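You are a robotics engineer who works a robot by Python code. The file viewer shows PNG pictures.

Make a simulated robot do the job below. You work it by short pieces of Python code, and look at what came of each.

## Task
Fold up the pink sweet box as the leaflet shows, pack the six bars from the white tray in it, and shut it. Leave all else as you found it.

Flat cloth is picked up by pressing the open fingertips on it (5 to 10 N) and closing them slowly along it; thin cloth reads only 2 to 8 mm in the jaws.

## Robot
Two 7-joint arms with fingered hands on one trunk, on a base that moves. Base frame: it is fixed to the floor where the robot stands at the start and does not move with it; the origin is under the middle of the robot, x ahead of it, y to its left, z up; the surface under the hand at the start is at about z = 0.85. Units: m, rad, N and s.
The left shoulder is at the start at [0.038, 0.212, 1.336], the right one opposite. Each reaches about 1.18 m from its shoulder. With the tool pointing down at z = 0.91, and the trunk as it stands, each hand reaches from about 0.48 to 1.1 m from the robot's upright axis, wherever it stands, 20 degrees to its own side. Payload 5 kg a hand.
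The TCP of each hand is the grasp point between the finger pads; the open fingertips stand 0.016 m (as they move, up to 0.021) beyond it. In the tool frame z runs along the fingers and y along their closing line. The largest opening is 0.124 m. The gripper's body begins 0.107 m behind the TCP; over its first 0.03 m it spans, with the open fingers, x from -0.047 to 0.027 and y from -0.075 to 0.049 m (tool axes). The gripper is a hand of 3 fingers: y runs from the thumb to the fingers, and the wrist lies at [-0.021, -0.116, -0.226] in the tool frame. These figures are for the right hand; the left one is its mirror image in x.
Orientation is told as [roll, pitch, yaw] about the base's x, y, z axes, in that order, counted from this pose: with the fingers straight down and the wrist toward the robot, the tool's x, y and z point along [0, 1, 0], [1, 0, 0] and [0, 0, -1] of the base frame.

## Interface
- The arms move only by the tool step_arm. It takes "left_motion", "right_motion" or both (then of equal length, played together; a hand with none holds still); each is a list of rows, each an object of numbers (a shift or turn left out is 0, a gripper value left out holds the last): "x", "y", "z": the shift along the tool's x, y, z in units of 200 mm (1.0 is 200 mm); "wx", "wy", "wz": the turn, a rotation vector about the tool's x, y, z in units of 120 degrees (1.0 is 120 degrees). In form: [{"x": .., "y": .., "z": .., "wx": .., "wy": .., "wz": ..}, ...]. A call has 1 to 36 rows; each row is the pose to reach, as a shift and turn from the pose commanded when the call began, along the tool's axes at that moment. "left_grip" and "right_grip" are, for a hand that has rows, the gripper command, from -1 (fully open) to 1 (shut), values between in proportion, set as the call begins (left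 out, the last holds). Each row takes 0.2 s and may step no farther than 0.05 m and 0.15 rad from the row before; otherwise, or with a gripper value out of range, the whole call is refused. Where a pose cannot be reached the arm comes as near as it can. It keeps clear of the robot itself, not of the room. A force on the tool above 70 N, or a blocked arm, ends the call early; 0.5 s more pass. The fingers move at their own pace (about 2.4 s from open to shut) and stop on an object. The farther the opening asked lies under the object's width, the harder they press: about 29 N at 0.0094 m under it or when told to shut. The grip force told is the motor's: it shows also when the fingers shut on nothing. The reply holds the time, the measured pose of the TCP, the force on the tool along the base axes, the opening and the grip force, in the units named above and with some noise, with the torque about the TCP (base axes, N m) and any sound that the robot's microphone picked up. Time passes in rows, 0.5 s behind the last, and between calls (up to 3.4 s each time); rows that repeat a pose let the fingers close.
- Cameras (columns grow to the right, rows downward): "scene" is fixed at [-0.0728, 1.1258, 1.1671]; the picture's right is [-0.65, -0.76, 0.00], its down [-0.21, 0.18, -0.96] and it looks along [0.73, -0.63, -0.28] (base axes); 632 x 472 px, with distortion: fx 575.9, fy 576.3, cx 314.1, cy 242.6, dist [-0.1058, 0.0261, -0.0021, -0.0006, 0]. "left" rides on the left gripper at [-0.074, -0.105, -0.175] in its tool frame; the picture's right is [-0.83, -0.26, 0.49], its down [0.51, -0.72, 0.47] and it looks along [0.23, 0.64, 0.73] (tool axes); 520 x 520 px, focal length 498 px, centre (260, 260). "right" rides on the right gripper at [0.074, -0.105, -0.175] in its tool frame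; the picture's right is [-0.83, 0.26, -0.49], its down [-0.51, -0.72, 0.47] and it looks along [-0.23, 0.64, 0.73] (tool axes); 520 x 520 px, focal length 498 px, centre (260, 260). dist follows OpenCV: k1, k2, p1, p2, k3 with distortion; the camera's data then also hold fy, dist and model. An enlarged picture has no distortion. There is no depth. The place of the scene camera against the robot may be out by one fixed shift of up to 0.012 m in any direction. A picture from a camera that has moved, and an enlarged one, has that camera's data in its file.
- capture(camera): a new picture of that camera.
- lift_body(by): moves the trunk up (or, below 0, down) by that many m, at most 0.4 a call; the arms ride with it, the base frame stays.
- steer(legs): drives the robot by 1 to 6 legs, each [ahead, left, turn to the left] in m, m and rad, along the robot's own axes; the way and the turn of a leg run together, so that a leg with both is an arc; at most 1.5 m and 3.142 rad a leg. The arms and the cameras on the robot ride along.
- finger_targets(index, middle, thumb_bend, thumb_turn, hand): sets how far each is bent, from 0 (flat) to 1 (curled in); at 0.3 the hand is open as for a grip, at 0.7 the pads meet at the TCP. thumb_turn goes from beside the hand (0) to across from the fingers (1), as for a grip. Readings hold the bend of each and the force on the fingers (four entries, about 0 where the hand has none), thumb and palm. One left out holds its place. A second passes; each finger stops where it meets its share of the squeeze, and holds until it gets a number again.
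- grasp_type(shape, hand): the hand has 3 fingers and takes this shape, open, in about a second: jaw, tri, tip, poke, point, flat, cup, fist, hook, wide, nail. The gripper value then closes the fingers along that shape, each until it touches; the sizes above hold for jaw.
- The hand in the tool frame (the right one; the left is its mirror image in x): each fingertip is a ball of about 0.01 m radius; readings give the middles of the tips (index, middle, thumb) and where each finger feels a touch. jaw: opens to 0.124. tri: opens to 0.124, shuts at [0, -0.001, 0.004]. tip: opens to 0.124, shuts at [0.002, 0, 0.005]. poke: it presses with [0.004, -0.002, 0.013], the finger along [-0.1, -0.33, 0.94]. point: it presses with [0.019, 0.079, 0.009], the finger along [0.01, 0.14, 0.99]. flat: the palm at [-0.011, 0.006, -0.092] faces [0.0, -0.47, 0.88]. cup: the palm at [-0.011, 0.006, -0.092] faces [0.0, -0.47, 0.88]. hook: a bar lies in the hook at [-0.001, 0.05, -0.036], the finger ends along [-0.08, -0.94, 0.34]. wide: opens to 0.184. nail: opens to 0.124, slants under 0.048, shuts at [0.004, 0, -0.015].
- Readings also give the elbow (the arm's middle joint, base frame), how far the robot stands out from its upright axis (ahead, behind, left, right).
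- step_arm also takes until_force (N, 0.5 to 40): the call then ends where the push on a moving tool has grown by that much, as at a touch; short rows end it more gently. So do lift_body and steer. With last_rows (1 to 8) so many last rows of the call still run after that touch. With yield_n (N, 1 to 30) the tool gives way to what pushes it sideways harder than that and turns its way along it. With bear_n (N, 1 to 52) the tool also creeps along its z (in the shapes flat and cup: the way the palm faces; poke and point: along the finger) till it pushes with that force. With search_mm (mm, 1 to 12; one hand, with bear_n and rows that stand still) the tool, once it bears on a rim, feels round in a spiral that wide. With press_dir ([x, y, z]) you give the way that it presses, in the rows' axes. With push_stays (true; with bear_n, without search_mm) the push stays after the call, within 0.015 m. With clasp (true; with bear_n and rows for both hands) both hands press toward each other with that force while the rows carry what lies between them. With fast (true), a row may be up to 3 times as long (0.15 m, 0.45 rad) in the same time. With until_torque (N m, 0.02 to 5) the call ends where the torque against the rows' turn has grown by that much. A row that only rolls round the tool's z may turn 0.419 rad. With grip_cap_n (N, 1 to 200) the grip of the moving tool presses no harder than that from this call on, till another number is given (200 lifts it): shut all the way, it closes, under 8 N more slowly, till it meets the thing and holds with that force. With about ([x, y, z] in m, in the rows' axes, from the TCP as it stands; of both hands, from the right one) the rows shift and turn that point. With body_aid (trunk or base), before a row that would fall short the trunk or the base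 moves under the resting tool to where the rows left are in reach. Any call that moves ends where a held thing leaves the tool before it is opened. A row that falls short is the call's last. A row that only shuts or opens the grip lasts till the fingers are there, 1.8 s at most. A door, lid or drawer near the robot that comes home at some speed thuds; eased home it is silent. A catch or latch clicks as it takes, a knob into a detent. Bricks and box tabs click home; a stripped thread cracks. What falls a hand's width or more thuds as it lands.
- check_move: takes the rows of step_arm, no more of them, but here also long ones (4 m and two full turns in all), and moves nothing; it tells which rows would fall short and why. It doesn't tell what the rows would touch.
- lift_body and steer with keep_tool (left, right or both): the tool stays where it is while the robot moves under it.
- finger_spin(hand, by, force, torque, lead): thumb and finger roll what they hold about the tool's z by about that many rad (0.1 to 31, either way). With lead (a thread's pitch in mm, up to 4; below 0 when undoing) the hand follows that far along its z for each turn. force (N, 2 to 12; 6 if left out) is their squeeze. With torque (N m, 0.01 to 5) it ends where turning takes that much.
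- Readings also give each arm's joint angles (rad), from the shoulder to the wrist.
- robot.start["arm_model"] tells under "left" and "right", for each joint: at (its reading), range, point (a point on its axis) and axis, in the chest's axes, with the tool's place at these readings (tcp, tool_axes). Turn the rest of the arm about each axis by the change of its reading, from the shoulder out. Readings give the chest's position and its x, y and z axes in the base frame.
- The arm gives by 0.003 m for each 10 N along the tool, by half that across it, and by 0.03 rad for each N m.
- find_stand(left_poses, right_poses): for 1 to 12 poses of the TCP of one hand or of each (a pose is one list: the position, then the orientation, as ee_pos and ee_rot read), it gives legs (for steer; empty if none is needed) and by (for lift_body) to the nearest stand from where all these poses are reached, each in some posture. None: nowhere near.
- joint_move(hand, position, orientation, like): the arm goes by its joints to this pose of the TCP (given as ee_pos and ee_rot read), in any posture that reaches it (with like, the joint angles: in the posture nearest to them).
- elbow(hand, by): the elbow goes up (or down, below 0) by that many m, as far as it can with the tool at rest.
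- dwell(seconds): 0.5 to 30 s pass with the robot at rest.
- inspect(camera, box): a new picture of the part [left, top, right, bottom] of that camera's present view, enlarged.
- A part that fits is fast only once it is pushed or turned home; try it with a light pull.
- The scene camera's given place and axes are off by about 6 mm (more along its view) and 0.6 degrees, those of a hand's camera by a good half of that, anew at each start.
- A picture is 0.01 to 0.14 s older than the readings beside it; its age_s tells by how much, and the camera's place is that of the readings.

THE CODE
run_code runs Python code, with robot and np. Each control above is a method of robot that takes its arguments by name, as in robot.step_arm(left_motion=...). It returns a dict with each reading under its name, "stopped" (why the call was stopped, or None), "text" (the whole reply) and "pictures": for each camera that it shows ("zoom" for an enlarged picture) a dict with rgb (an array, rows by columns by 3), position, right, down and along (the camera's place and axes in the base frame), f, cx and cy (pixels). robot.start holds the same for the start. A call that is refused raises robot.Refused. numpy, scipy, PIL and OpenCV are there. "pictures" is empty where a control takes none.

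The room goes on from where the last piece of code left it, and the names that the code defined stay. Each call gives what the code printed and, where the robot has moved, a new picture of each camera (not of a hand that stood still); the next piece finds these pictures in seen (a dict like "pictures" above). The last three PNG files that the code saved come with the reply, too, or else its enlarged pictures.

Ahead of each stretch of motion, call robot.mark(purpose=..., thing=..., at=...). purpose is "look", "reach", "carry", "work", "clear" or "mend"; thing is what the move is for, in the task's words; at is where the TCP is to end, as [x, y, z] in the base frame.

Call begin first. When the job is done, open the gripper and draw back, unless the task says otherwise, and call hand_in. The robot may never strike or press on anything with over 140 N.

Request:
begin()

```text
The code runs in /workdir/runs/start0.
clock: 0.0
left_ee_pos: [0.5301, 0.5628, 1.0141]
left_ee_rot: [0.001, -0.001, 0.0]
left_force: [0.2, 1.5, 0.9]
left_wrist_torque: [-0.01, -0.01, 0.01]
left_opening: 0.1234
left_gripper_force: 0.1
left_shape: jaw
left_bend: [0.3, 0.3, 0.3, 0.97]
left_finger forces: [0.0, 0.0, 0.0, 0.0, 0.0, 0.1]
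left_fingertips: [[-0.0088, 0.0714, 0.0033], [0.0162, 0.0716, 0.0053], [-0.0002, -0.072, 0.0024]]
left_joint angles: [0.178, 0.794, 0.522, 2.056, 0.916, -1.517, 0.023]
left_elbow: [0.0345, 0.561, 1.0135]
right_ee_pos: [0.5951, 0.0839, 1.0319]
right_ee_rot: [-0.001, -0.001, 0.0]
right_force: [-1.2, 0.0, 1.3]
right_wrist_torque: [0.02, 0.03, -0.01]
right_opening: 0.1236
right_gripper_force: 0.0
right_shape: jaw
right_bend: [0.3, 0.3, 0.3, 0.97]
right_finger forces: [0.0, 0.1, 0.0, 0.0, 0.0, 0.1]
right_fingertips: [[0.0092, 0.0709, 0.0043], [-0.0157, 0.0721, 0.0051], [-0.0004, -0.0722, 0.0025]]
right_joint angles: [0.81, -0.007, -0.674, 2.087, -0.087, -1.997, 0.634]
right_elbow: [0.303, -0.1859, 0.9383]
trunk travel left (down, up): [-0.52, 0.043]
robot x, y, heading: [0.0006, -0.0026, 0.002]
stands out: [0.691, 0.26, 0.665, 0.29]
chest position: [0.0179, 0.0004, 1.342]
chest axes: [[0.9604, 0.0, -0.2786], [0.0, 1.0, 0.0], [0.2786, 0.0, 0.9604]]
at 0 s; pictures: scene, right, left
```

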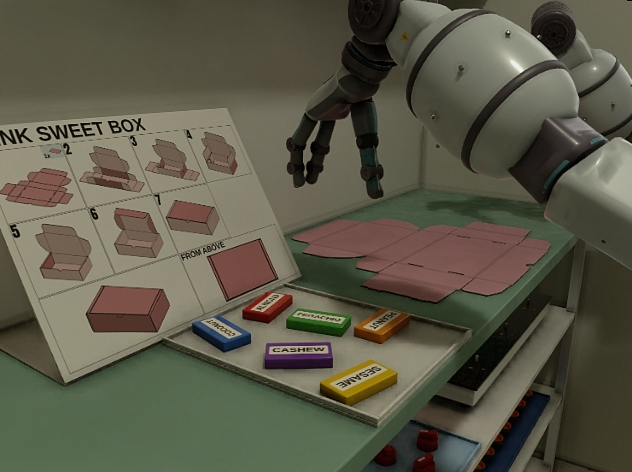

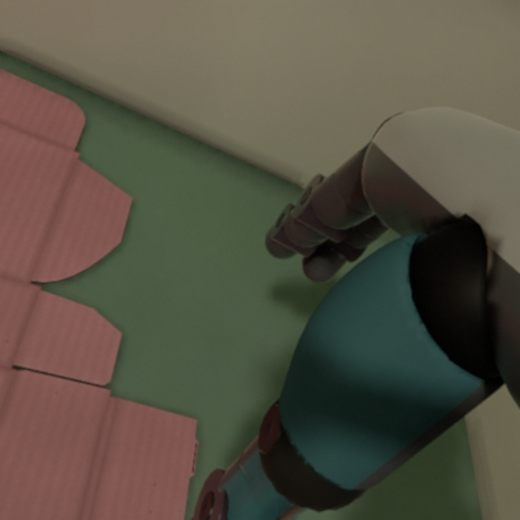

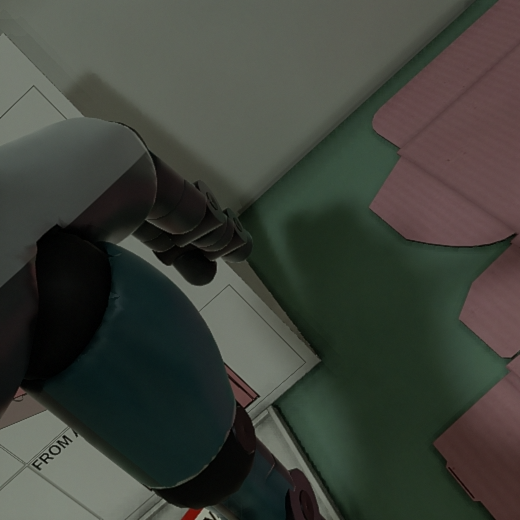

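```python
from PIL import Image
import os
print(robot.start.keys())
for k,v in robot.start['pictures'].items():
    print(k,{a:(b if a!='rgb' else b.shape) for a,b in v.items()})
def zoom(cam,box,name):
    r=robot.inspect(camera=cam,box=box)
    p=r['pictures']['zoom']
    Image.fromarray(p['rgb']).save(name)
    return p
z1=zoom('scene',[0,130,125,225],'z1.png')
z2=zoom('scene',[120,110,245,205],'z2.png')
z3=zoom('scene',[0,200,125,295],'z3.png')
print(z1['rgb'].shape)
```

```text
dict_keys(['stopped', 'text', 'clock', 'left_ee_pos', 'left_ee_rot', 'left_force', 'left_wrist_torque', 'left_opening', 'left_gripper_force', 'left_shape', 'left_bend', 'left_finger forces', 'left_fingertips', 'left_joint angles', 'left_elbow', 'right_ee_pos', 'right_ee_rot', 'right_force', 'right_wrist_torque', 'right_opening', 'right_gripper_force', 'right_shape', 'right_bend', 'right_finger forces', 'right_fingertips', 'right_joint angles', 'right_elbow', 'trunk travel left (down, up)', 'robot x, y, heading', 'stands out', 'chest position', 'chest axes', 'pictures', 'arm_model'])
scene {'position': array([-0.0728,  1.1258,  1.1671]), 'right': array([-0.6527, -0.7576,  0.    ]), 'down': array([-0.2092,  0.1802, -0.9611]), 'along': array([ 0.7281, -0.6274, -0.2761]), 'f': 575.9, 'cx': 314.1, 'cy': 242.6, 'fy': 576.3, 'dist': array([-0.1058,  0.0261, -0.0021, -0.0006,  0.    ]), 'model': 'radial', 'age_s': 0.025, 'rgb': (472, 632, 3)}
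right {'position': array([0.4914, 0.1582, 1.2065]), 'right': array([ 0.2622, -0.8298,  0.4925]), 'down': array([-0.7211, -0.5076, -0.4714]), 'along': array([ 0.6412, -0.2316, -0.7316]), 'f': 497.9, 'cx': 260.0, 'cy': 260.0, 'age_s': 0.051, 'rgb': (520, 520, 3)}
left {'position': array([0.4257, 0.4888, 1.1917]), 'right': array([-0.2608, -0.83  , -0.493 ]), 'down': array([-0.7223,  0.5066, -0.4708]), 'along': array([ 0.6406,  0.2333, -0.7316]), 'f': 497.9, 'cx': 260.0, 'cy': 260.0, 'age_s': 0.043, 'rgb': (520, 520, 3)}
(472, 632, 3)
at 0 s; pictures: z1.png, z2.png, z3.png
```

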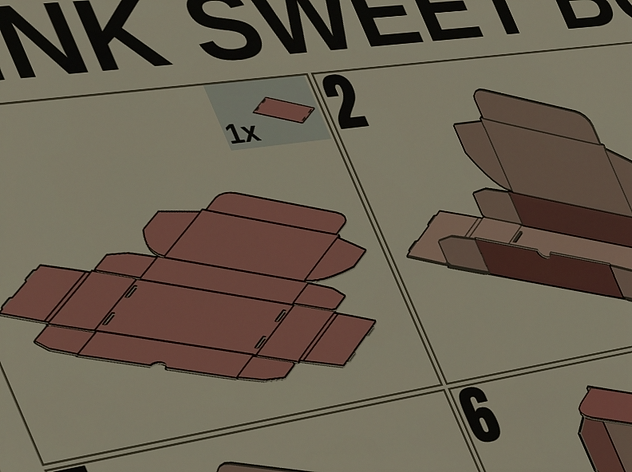

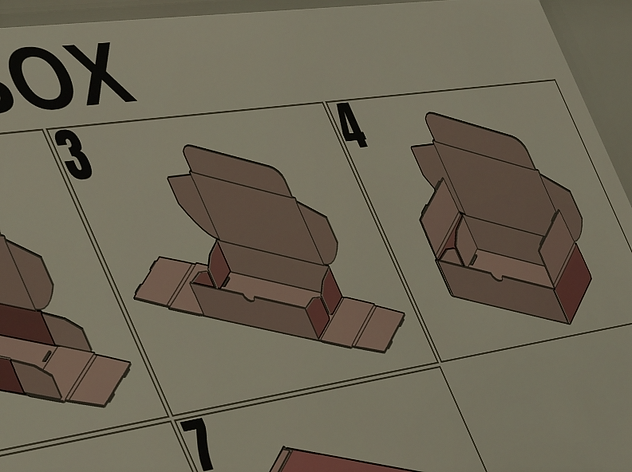

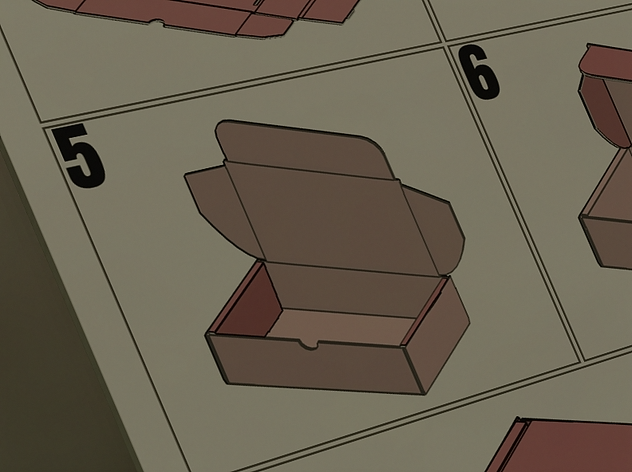

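```python
z1=zoom('scene',[65,135,165,210],'z1.png')
z2=zoom('scene',[105,185,230,280],'z2.png')
z3=zoom('scene',[70,230,290,350],'z3.png')
```

```text
at 0 s; pictures: z1.png, z2.png, z3.png
```

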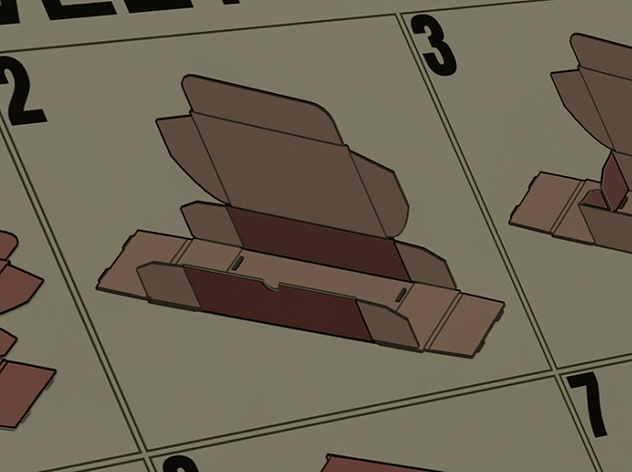

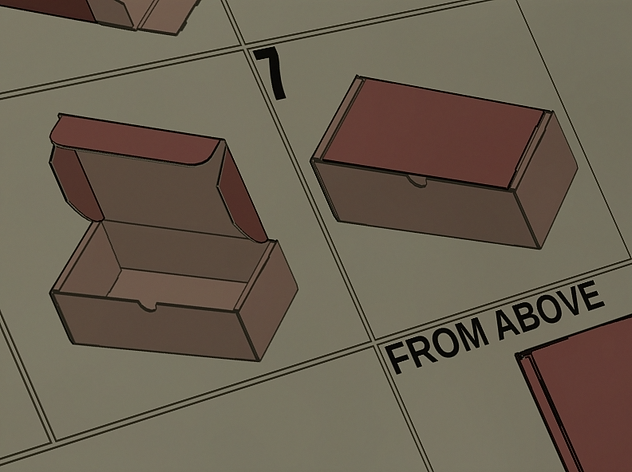

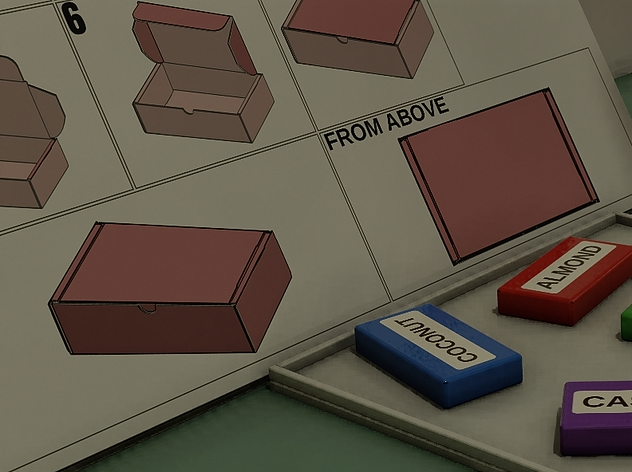

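```python
zb1=zoom('scene',[280,190,560,330],'z1.png')
zb2=zoom('scene',[150,260,480,440],'z2.png')
zb3=zoom('scene',[400,200,560,320],'z3.png')
print({a:(b if a!='rgb' else b.shape) for a,b in zb1.items()})
print(robot.start['arm_model'])
```

```text
{'position': array([-0.0728,  1.1258,  1.1671]), 'right': array([-0.6527, -0.7576,  0.    ]), 'down': array([-0.2092,  0.1802, -0.9611]), 'along': array([ 0.7281, -0.6274, -0.2761]), 'f': 1273.3, 'cx': 75.5, 'cy': 196.0, 'age_s': 0.025, 'rgb': (472, 632, 3)}
{'left': {'at': [0.1775, 0.79378, 0.52203, 2.05547, 0.9163, -1.51687, 0.02304], 'range': [[-1.15192, 2.96706], [-0.40143, 2.56563], [-2.56563, 2.56563], [0.03491, 2.51327], [-2.86234, 2.86234], [-2.00713, 2.00713], [-3.00197, 3.00197]], 'point': [[0.02, 0.1279, 0.0], [0.02, 0.2117, 0.0], [0.0378, 0.3141, -0.099], [0.1076, 0.5654, -0.3121], [0.2154, 0.5907, -0.2173], [0.4081, 0.5838, 0.0129], [0.4522, 0.5838, -0.02]], 'axis': [[0.0, -1.0, 0.0], [0.9843, 0.0, 0.1766], [-0.1238, -0.713, 0.6901], [0.5999, -0.6078, -0.5203], [-0.6417, 0.0229, -0.7666], [-0.0139, -0.9997, -0.0182], [-0.8004, 0.0002, 0.5995]], 'slides': [False, False, False, False, False, False, False], 'tcp': [0.5821, 0.5624, -0.1714], 'tool_axes': [[0.0001, 1.0, -0.0002], [0.9605, 0.0, 0.2784], [0.2784, -0.0002, -0.9605]]}, 'right': {'at': [0.80896, -0.00646, -0.67317, 2.08741, -0.08692, -1.99666, 0.63321], 'range': [[-1.15192, 2.96706], [-0.40143, 2.56563], [-2.56563, 2.56563], [0.03491, 2.51327], [-2.86234, 2.86234], [-2.00713, 2.00713], [-3.00197, 3.00197]], 'point': [[0.02, -0.128, 0.0], [0.02, -0.2117, 0.0], [0.1238, -0.2108, -0.0991], [0.3854, -0.1863, -0.3098], [0.433, -0.0989, -0.2032], [0.4658, 0.063, 0.0476], [0.5099, 0.063, 0.0146]], 'axis': [[0.0, -1.0, 0.0], [-0.6902, 0.0, -0.7236], [0.7236, 0.0064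, -0.6902], [0.4339, -0.7818, 0.4477], [0.1094, 0.5389, 0.8352], [0.3547, -0.8061, 0.4737], [0.8005, -0.0001, -0.5994]], 'slides': [False, False, False, False, False, False, False], 'tcp': [0.6399, 0.0843, -0.1367], 'tool_axes': [[0.0001, 1.0, 0.0], [0.9604, -0.0001, 0.2786], [0.2786, 0.0, -0.9604]]}}
at 0 s; pictures: z1.png, z2.png, z3.png
```

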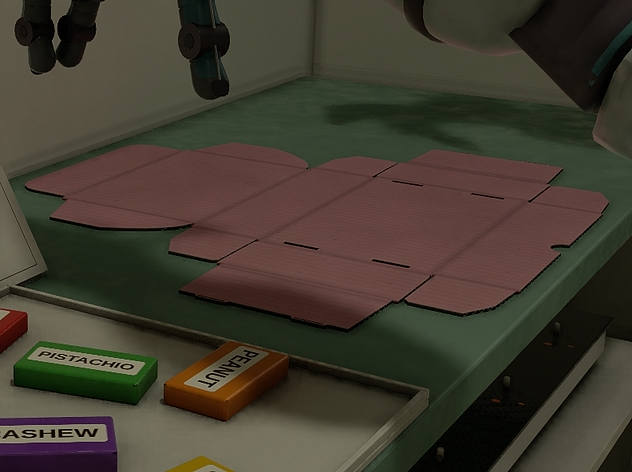

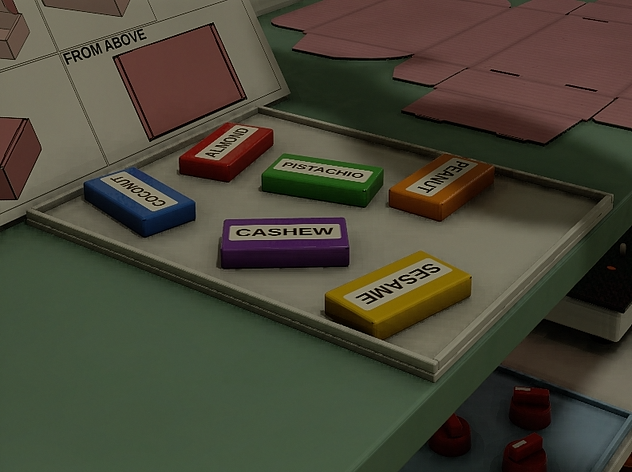

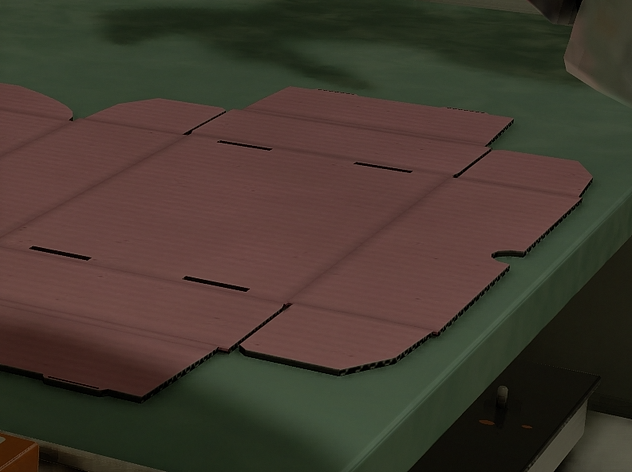

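```python
import cv2
def proj(p,P):
    P=np.asarray(P,float); d=P-np.asarray(p['position'])
    x=d@np.asarray(p['right']); y=d@np.asarray(p['down']); z=d@np.asarray(p['along'])
    u=x/z; v=y/z
    if 'dist' in p and p.get('dist') is not None:
        k1,k2,p1,p2,k3=p['dist']; r2=u*u+v*v
        f=1+k1*r2+k2*r2*r2+k3*r2**3
        u,v=u*f+2*p1*u*v+p2*(r2+2*u*u), v*f+p1*(r2+2*v*v)+2*p2*u*v
    return np.stack([p['cx']+p['f']*u,p['cy']+p.get('fy',p['f'])*v],-1)
def ray(p,uv):
    u=(uv[0]-p['cx'])/p['f']; v=(uv[1]-p['cy'])/p.get('fy',p['f'])
    if 'dist' in p and p.get('dist') is not None:
        K=np.eye(3); q=cv2.undistortPoints(np.array([[[u,v]]],float),K,np.array(p['dist']))[0,0]; u,v=q
    d=u*np.asarray(p['right'])+v*np.asarray(p['down'])+np.asarray(p['along'])
    return np.asarray(p['position']),d/np.linalg.norm(d)
def onz(p,uv,z):
    o,d=ray(p,uv); return o+d*(z-o[2])/d[2]
def tri(obs):
    A=np.zeros((3,3));b=np.zeros(3)
    for p,uv in obs:
        o,d=ray(p,uv);M=np.eye(3)-np.outer(d,d);A+=M;b+=M@o
    X=np.linalg.solve(A,b)
    return X,[np.linalg.norm(np.cross(X-ray(p,uv)[0],ray(p,uv)[1])) for p,uv in obs]
def topview(p,z,xr,yr,res=0.0007,grid=0.05,gain=1.6):
    xs=np.arange(xr[1],xr[0],-res); ys=np.arange(yr[1],yr[0],-res)
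    X,Y=np.meshgrid(xs,ys,indexing='ij')
    P=np.stack([X,Y,np.full_like(X,z)],-1)
    uv=proj(p,P).astype(np.float32)
    im=cv2.remap(p['rgb'],uv[...,0],uv[...,1],cv2.INTER_CUBIC)
    im=np.clip(im.astype(float)*gain,0,255).astype(np.uint8)
    im=np.ascontiguousarray(im)
    if grid:
        for x in np.arange(np.ceil(xr[0]/grid)*grid,xr[1],grid):
            r=int(round((xr[1]-x)/res)); cv2.line(im,(0,r),(12,r),(255,255,0),1); cv2.putText(im,'%.2f'%x,(14,r+4),0,0.4,(255,255,0),1)
            for y in np.arange(np.ceil(yr[0]/grid)*grid,yr[1],grid):
                c=int(round((yr[1]-y)/res)); cv2.drawMarker(im,(c,r),(255,255,0),cv2.MARKER_CROSS,5,1)
        for y in np.arange(np.ceil(yr[0]/grid)*grid,yr[1],grid):
            c=int(round((yr[1]-y)/res)); cv2.putText(im,'%.2f'%y,(c-14,12),0,0.4,(255,255,0),1)
    return im
def save(im,n): Image.fromarray(im).save(n)
S0=robot.start['pictures']
save(topview(S0['scene'],0.85,(0.25,0.85),(-0.1,0.95),res=0.001),'z1.png')
save(topview(zb1,0.853,(0.3,0.85),(0.05,0.6)),'z2.png')
a=topview(S0['left'],0.853,(0.3,0.85),(0.05,0.6)); b=topview(S0['right'],0.853,(0.3,0.85),(0.05,0.6))
save(np.maximum(a,b),'z3.png')
```

```text
at 0 s; pictures: z1.png, z2.png, z3.png
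```

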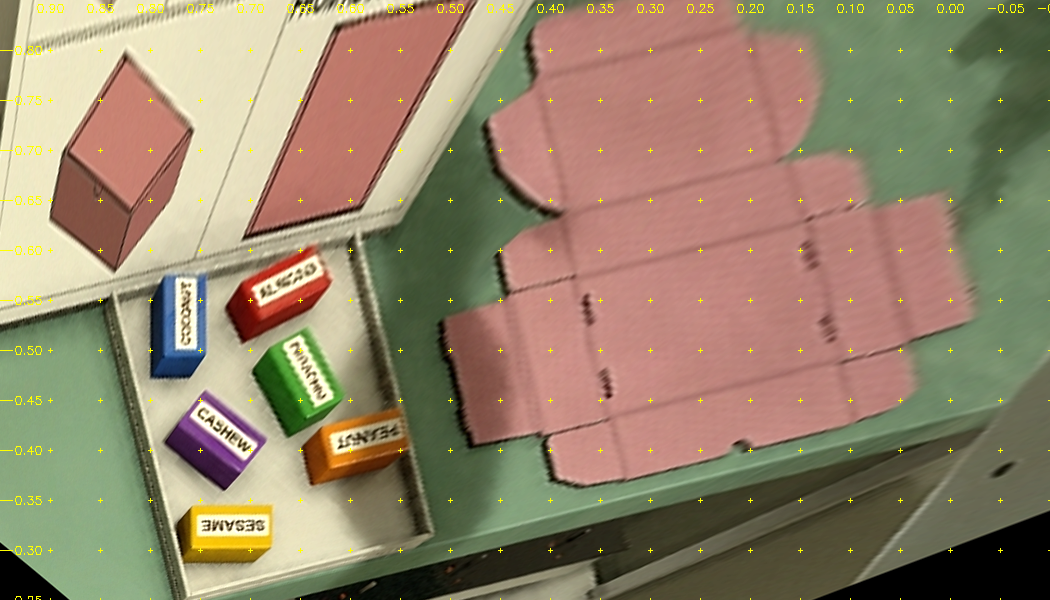

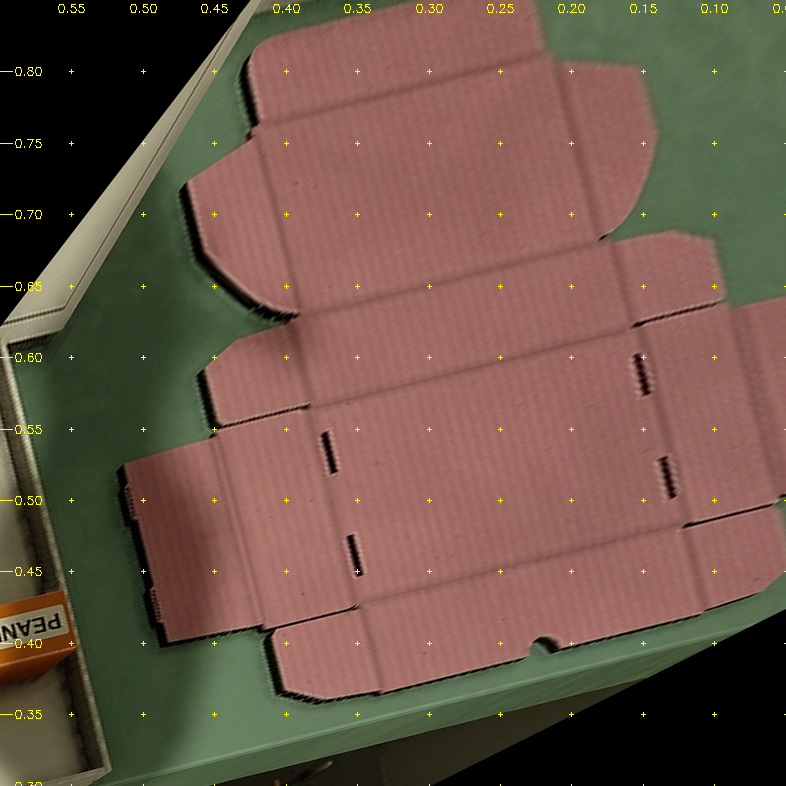

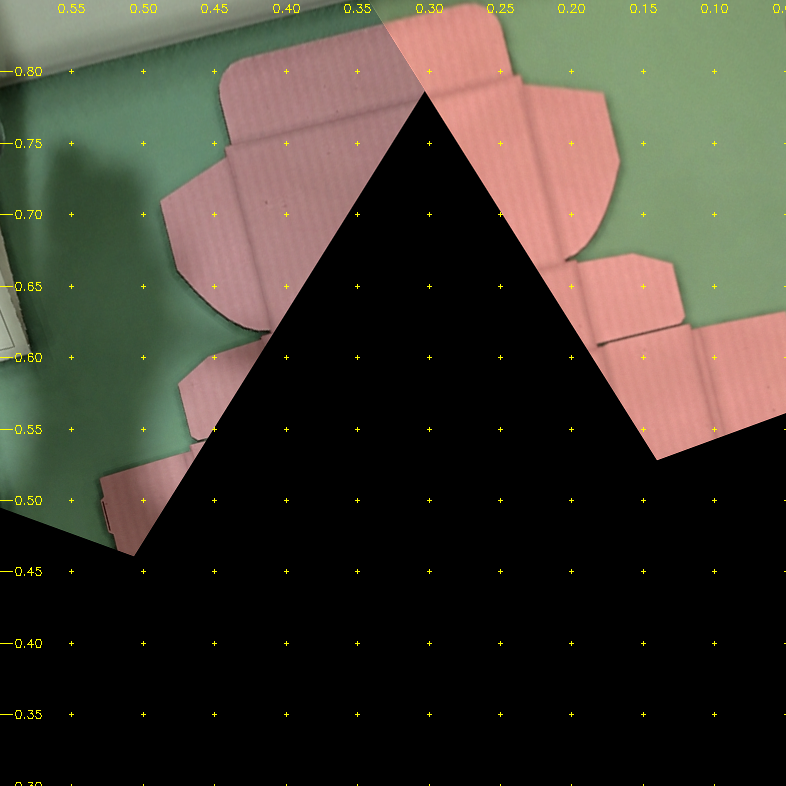

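```python
def zoomg(cam,box,name,gain=1.7):
    r=robot.inspect(camera=cam,box=box)
    p=r['pictures']['zoom']
    if name: save(np.clip(p['rgb'].astype(float)*gain,0,255).astype(np.uint8),name)
    return p
za=zoomg('scene',[350,240,455,319],'z1.png')
zb=zoomg('scene',[450,225,555,304],'z2.png')
zc=zoomg('scene',[280,125,395,211],'z3.png',2.5)
```

```text
at 0 s; pictures: z1.png, z2.png, z3.png
```

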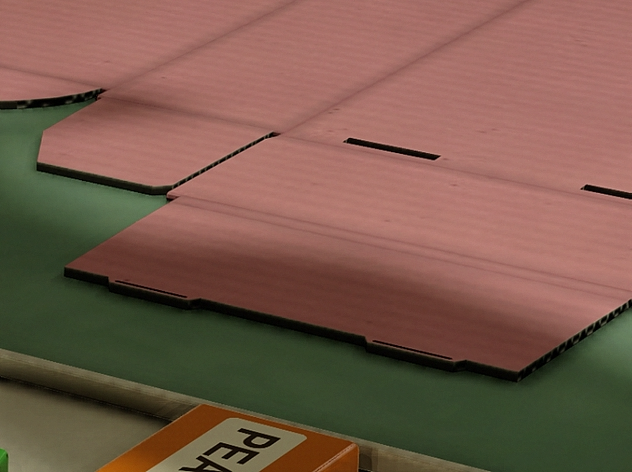

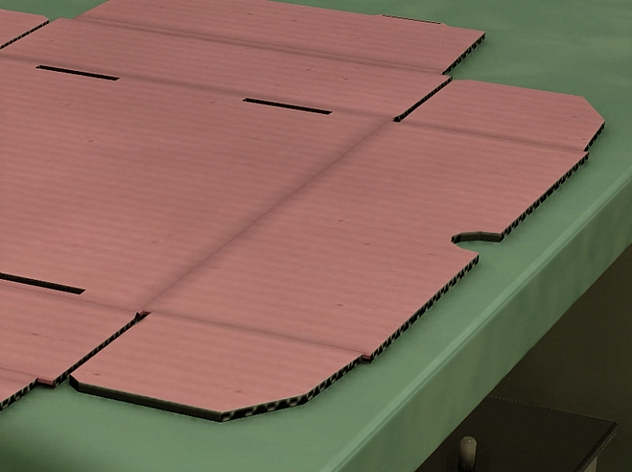

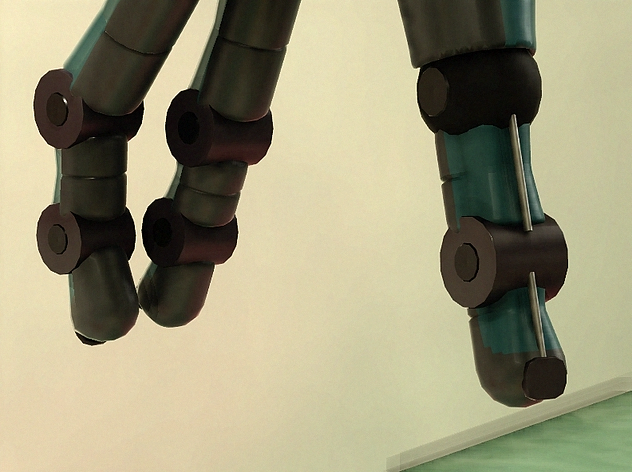

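```python
zd=zoomg('scene',[285,200,390,279],'z1.png')
ze=zoomg('left',[360,330,520,520],'z2.png',2)
zf=zoomg('right',[220,150,400,330],'z3.png',2)
```

```text
at 0 s; pictures: z1.png, z2.png, z3.png
```

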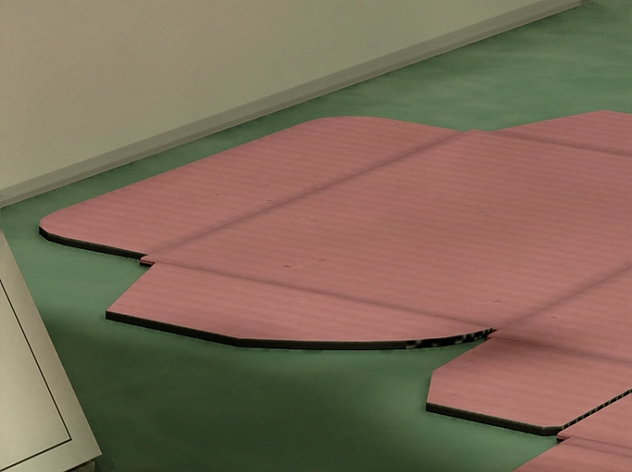

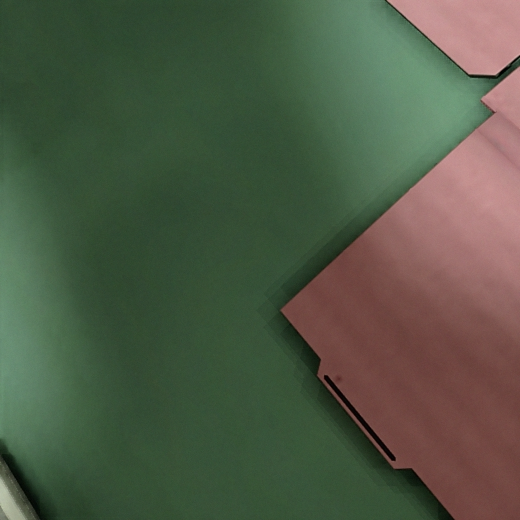

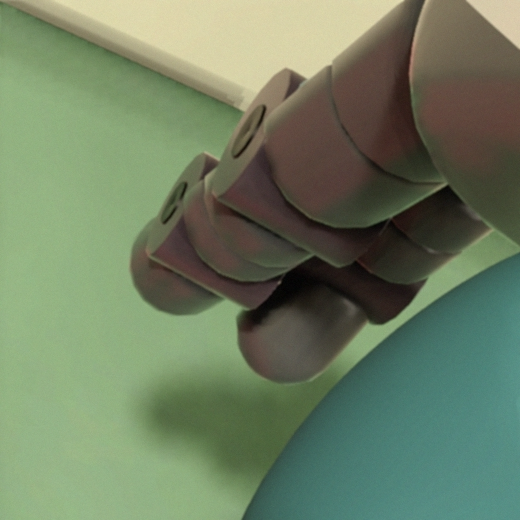

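```python
zr1=zoomg('right',[0,60,200,260],'z1.png',1.5)
zr2=zoomg('right',[0,270,220,490],'z2.png',1.5)
zl1=zoomg('left',[330,90,520,280],'z3.png',2)
```

```text
at 0 s; pictures: z1.png, z2.png, z3.png
```

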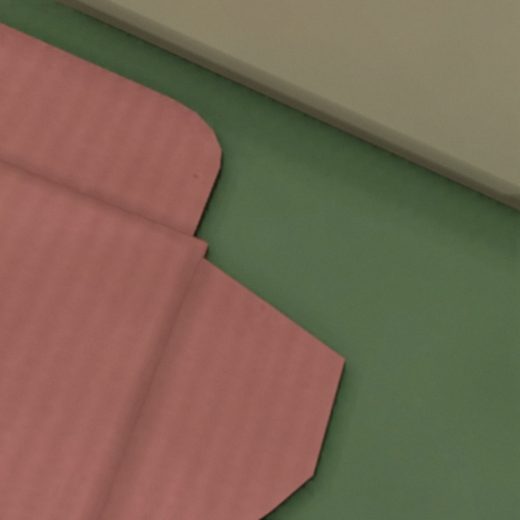

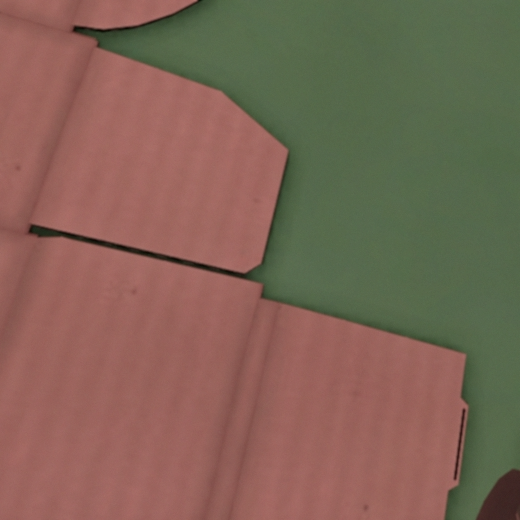

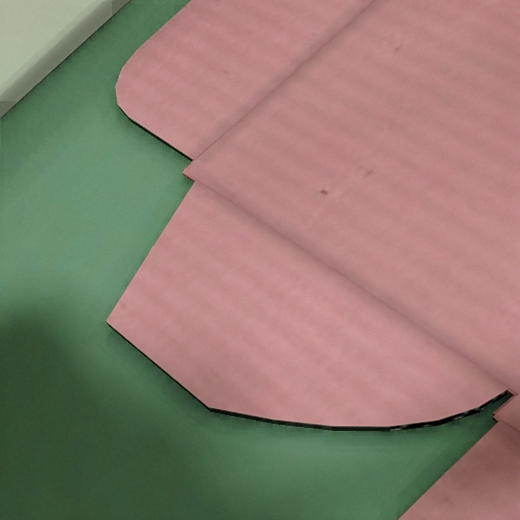

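```python
zg=zoomg('scene',[370,195,475,274],'z1.png',1.8)
zh=zoomg('scene',[420,255,525,334],'z2.png',1.8)
zi=zoomg('scene',[380,120,632,309],'z3.png',1.8)
```

```text
at 0 s; pictures: z1.png, z2.png, z3.png
```

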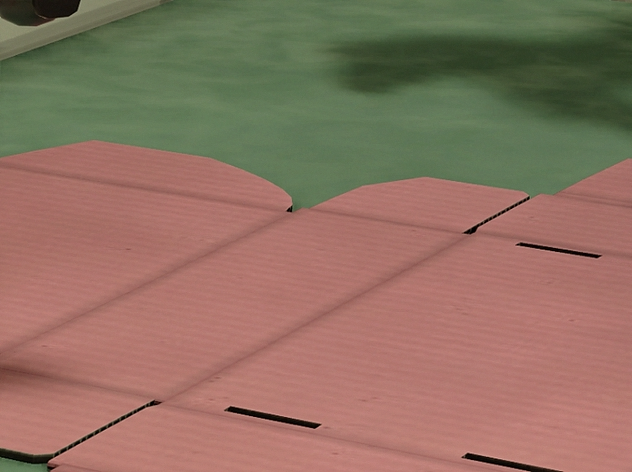

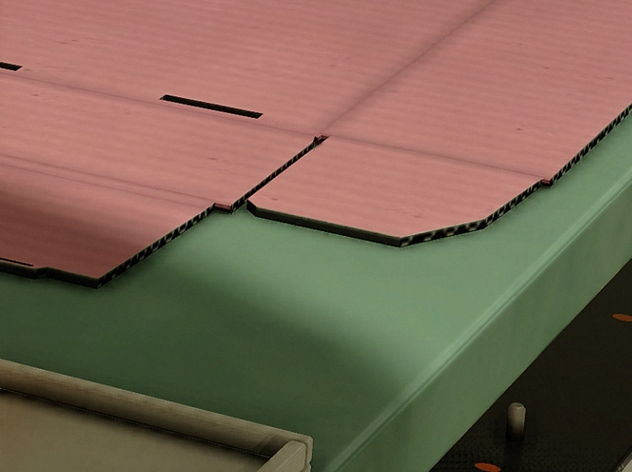

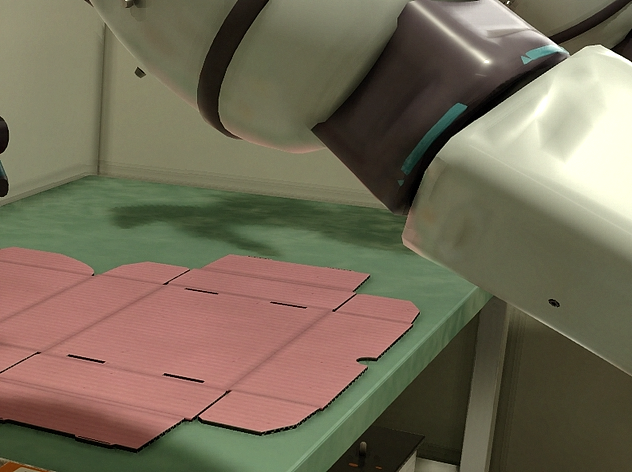

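```python
from scipy.spatial.transform import Rotation as Rot
from scipy.optimize import least_squares
R0=np.array([[0,1,0],[1,0,0],[0,0,-1.]]).T
def rpy2R(r): return Rot.from_euler('xyz',r).as_matrix()@R0
def R2rpy(R): return Rot.from_matrix(R@R0.T).as_euler('xyz')
def corr(p,c):
    # c: 6 = shift (cam axes), rotvec (cam axes)
    q=dict(p); M=np.array([p['right'],p['down'],p['along']]).T
    U,_,Vt=np.linalg.svd(M); M=U@Vt
    q['position']=np.array(p['position'])+M@c[:3]
    M2=M@Rot.from_rotvec(c[3:6]).as_matrix()
    q['right'],q['down'],q['along']=M2.T
    return q
camof={id(z):'scene' for z in (za,zb,zc,zd,zg,zh)}; camof.update({id(zr1):'right',id(zr2):'right',id(zl1):'left',id(ze):'left'})
# (name, sx, sy, pic, uv)
OBS=[('A',1,1,zl1,(107,321)),('A',1,1,zd,(106,311)),('A',1,-1,zr1,(345,358)),('A',1,-1,zg,(95,140)),
('B',1,1,zl1,(210,407)),('B',1,1,zd,(238,337)),('B',1,-1,zr1,(314,475)),('B',1,-1,zg,(210,157)),
('C',1,1,zl1,(183,173)),('C',1,1,zd,(140,260)),('C',1,-1,zr1,(208,242)),('C',1,-1,zd,(473,129)),
('D',1,-1,zr2,(222,91)),('D',1,-1,zg,(363,185)),('D',1,1,za,(44,131)),('D',1,1,zd,(433,371)),
('E',1,-1,zr2,(289,150)),('E',1,-1,zg,(424,177)),('E',1,1,za,(38,162)),('E',1,1,zd,(427,402)),
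('F',1,-1,zr2,(263,283)),('F',1,-1,zg,(541,194)),('F',1,1,ze,(482,100)),('F',1,1,za,(167,196)),
('G',1,-1,zr2,(466,354)),('G',1,1,ze,(281,311)),('G',1,1,za,(64,268)),
('G',-1,1,za,(519,372)),('G',-1,1,zh,(98,279)),('G',-1,-1,zb,(486,32)),
('F',-1,1,zh,(232,204)),('F',-1,-1,zb,(452,76)),
('S',1,1,za,(393,149)),('S',1,1,zg,(272,417)),('S',-1,1,zh,(212,106)),('S',1,-1,zg,(558,250)),('S',1,-1,zb,(78,72)),('S',-1,-1,zb,(288,106)),
('E2',-1,1,zh,(400,237)),('E2',-1,1,zb,(222,413)),('E2',-1,-1,zb,(586,97)),
('D2',-1,1,zh,(484,220)),('D2',-1,1,zb,(309,394)),('D2',-1,-1,zb,(605,123)),
('W',-1,1,zh,(551,180)),('W',-1,1,zb,(372,356)),('W',-1,-1,zb,(590,153))]
names=sorted(set(o[0] for o in OBS))
init={'A':(.24,.16),'B':(.19,.16),'C':(.27,.105),'D':(.13,.16),'E':(.115,.18),'F':(.07,.18),'G':(.066,.25),'S':(.035,.11),'E2':(.115,.18),'D2':(.13,.16),'W':(.135,.115)}
st=robot.start
RL=rpy2R(st['left_ee_rot']); tipsL=np.array(st['left_ee_pos'])+np.array(st['left_fingertips'])@RL.T
tipuv=[(103,308),(175,296),(515,372)]
print(proj(zc,tipsL))
def unpack(x):
    return x[:4],{'scene':x[4:10],'left':x[10:16],'right':x[16:22]},{n:x[22+2*i:24+2*i] for i,n in enumerate(names)}
def res(x,usetips=True):
    b,c,f=unpack(x); r=[]
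    cs,sn=np.cos(b[3]),np.sin(b[3])
    for n,sx,sy,p,uv in OBS:
        X,Y=f[n][0]*sx,f[n][1]*sy
        P=[b[0]+cs*X-sn*Y,b[1]+sn*X+cs*Y,b[2]]
        r+=list((proj(corr(p,c[camof[id(p)]]),P)-uv)/1.5)
    if usetips:
        r+=list(((proj(corr(zc,c['scene']),tipsL)-np.array(tipuv))/8).ravel())
    r+=list(c['scene'][:3]/0.009)+list(c['scene'][3:]/0.008)
    for k in('left','right'): r+=list(c[k][:3]/0.003)+list(c[k][3:]/0.005)
    r+=[(b[2]-0.853)/0.01]
    return np.array(r)
x0=np.r_[0.51,0.28,0.853,0.23,np.zeros(18),np.concatenate([init[n] for n in names])]
sol=least_squares(res,x0,x_scale=0.01)
b,c,f=unpack(sol.x)
np.set_printoptions(precision=4,suppress=True,linewidth=160)
print(b,np.degrees(b[3])); print(c); print(f); print(np.round(sol.fun[:2*len(OBS)+6],1))
cov=np.linalg.inv(sol.jac.T@sol.jac); print(np.sqrt(np.diag(cov))[:10])
```

```text
[[162.61935622 314.13974404]
 [ 93.90079448 331.26946191]
 [508.89294521 391.39378972]]
[0.5113 0.2741 0.8523 0.2399] 13.742686501956637
{'scene': array([-0.0013,  0.0037, -0.0051, -0.0024, -0.0024,  0.0037]), 'left': array([ 0.0007, -0.0002, -0.0016,  0.0014,  0.0017, -0.0002]), 'right': array([-0.0005,  0.0007,  0.0004, -0.0009, -0.0002, -0.0012])}
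{'A': array([0.2422, 0.1588]), 'B': array([0.1927, 0.1586]), 'C': array([0.2681, 0.1057]), 'D': array([0.1279, 0.1525]), 'D2': array([0.128 , 0.1515]), 'E': array([0.1147, 0.1773]), 'E2': array([0.1149, 0.1776]), 'F': array([0.0709, 0.1794]), 'G': array([0.0636, 0.2467]), 'S': array([0.0367, 0.1091]), 'W': array([0.1328, 0.1131])}
[ 0.1  0.4  0.2  0.   0.1  0.2 -0.7  0.  -0.4  0.4  0.1  1.  -0.6 -0.6  0.   0.6  0.2 -0.7 -0.  -1.2  0.5  0.2  0.5 -0.4 -0.4  0.2 -0.   0.6 -0.5  0.2 -0.
  0.3 -0.4 -0.2  0.7  0.1 -0.4 -0.2 -0.   0.1  0.5  0.5  0.1 -0.6  0.3 -0.   0.4 -2.4  0.1 -0.3 -0.1 -0.1  0.5 -0.7 -0.5  0.4  0.1  0.3  0.1 -0.2 -0.1  0.7
  0.6  0.  -0.8  0.1  0.4  0.6 -0.2  0.6  0.3  0.5 -0.7  0.8 -0.4  0.6  0.5  1.   0.1  0.5 -1.1  0.1  1.5 -0.8 -1.4  0.1  0.3 -1.   0.2 -0.3 -0.3 -0.6  0.4
 -0.8  8.8 -1.6 -8.7  2.1  0.4 -0.3]
[0.0019 0.0024 0.0017 0.0032 0.003  0.0015 0.0056 0.001  0.0032 0.0013]
at 0 s; pictures: none, as the robot has not moved
```

```python
tipuv=[(172,294),(103,308),(515,372)]
sol=least_squares(res,x0,x_scale=0.01)
b,CC,f=unpack(sol.x)
print(b,np.degrees(b[3])); print(CC); print(f); print(np.round(sol.fun[2*len(OBS):2*len(OBS)+6],1))
B0=b.copy()
def Rz(a): return Rot.from_euler('z',a).as_matrix()
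BX=dict(o=np.array([b[0],b[1],b[2]-0.003]),a=b[3])
def b2w(P,bx=None):
    bx=bx or BX; return np.asarray(P,float)@Rz(bx['a']).T+bx['o']
def w2b(P,bx=None):
    bx=bx or BX; return (np.asarray(P,float)-bx['o'])@Rz(bx['a'])
def boxview(p,z,xr,yr,res=0.0007,grid=0.05,gain=1.6,bx=None):
    xs=np.arange(xr[1],xr[0],-res); ys=np.arange(yr[1],yr[0],-res)
    X,Y=np.meshgrid(xs,ys,indexing='ij')
    P=b2w(np.stack([X,Y,np.full_like(X,z)],-1),bx)
    uv=proj(p,P).astype(np.float32)
    dep=(P-p['position'])@p['along']
    im=cv2.remap(p['rgb'],uv[...,0],uv[...,1],cv2.INTER_CUBIC); im[dep<0.01]=0
    im=np.ascontiguousarray(np.clip(im.astype(float)*gain,0,255).astype(np.uint8))
    for x in np.arange(np.ceil(xr[0]/grid)*grid,xr[1],grid):
        r=int(round((xr[1]-x)/res)); cv2.putText(im,'%.2f'%x,(2,r+4),0,0.4,(255,255,0),1)
        for y in np.arange(np.ceil(yr[0]/grid)*grid,yr[1],grid):
            c=int(round((yr[1]-y)/res)); cv2.drawMarker(im,(c,r),(255,255,0),cv2.MARKER_CROSS,5,1)
    for y in np.arange(np.ceil(yr[0]/grid)*grid,yr[1],grid):
        c=int(round((yr[1]-y)/res)); cv2.putText(im,'%.2f'%y,(c-14,12),0,0.4,(255,255,0),1)
    return im
save(boxview(corr(zb1,CC['scene']),0.003,(-0.2,0.38),(-0.3,0.33),res=0.0006),'z1.png')
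save(boxview(corr(S0['scene'],CC['scene']),0.0,(-0.3,0.45),(-0.6,0.7),res=0.0012),'z2.png')
a=boxview(corr(S0['left'],CC['left']),0.003,(-0.05,0.4),(-0.5,0.45),res=0.0008); bb=boxview(corr(S0['right'],CC['right']),0.003,(-0.05,0.4),(-0.5,0.45),res=0.0008)
save(np.maximum(a,bb),'z3.png')
```

```text
[0.5115 0.2744 0.8528 0.2402] 13.764704342775536
{'scene': array([-0.0006,  0.0035, -0.0019, -0.0023, -0.0026,  0.0035]), 'left': array([ 0.0011, -0.0003, -0.0011,  0.0012,  0.0019, -0.0003]), 'right': array([-0.001 ,  0.0004,  0.0008, -0.0008, -0.0007, -0.0015])}
{'A': array([0.2414, 0.1583]), 'B': array([0.1921, 0.1582]), 'C': array([0.2672, 0.1053]), 'D': array([0.1275, 0.152 ]), 'D2': array([0.1276, 0.1511]), 'E': array([0.1143, 0.1768]), 'E2': array([0.1145, 0.1771]), 'F': array([0.0707, 0.1789]), 'G': array([0.0634, 0.246 ]), 'S': array([0.0366, 0.1088]), 'W': array([0.1324, 0.1128])}
[-0.1  0.1 -0.   0.5  0.3 -0.3]
at 0 s; pictures: z1.png, z2.png, z3.png
```

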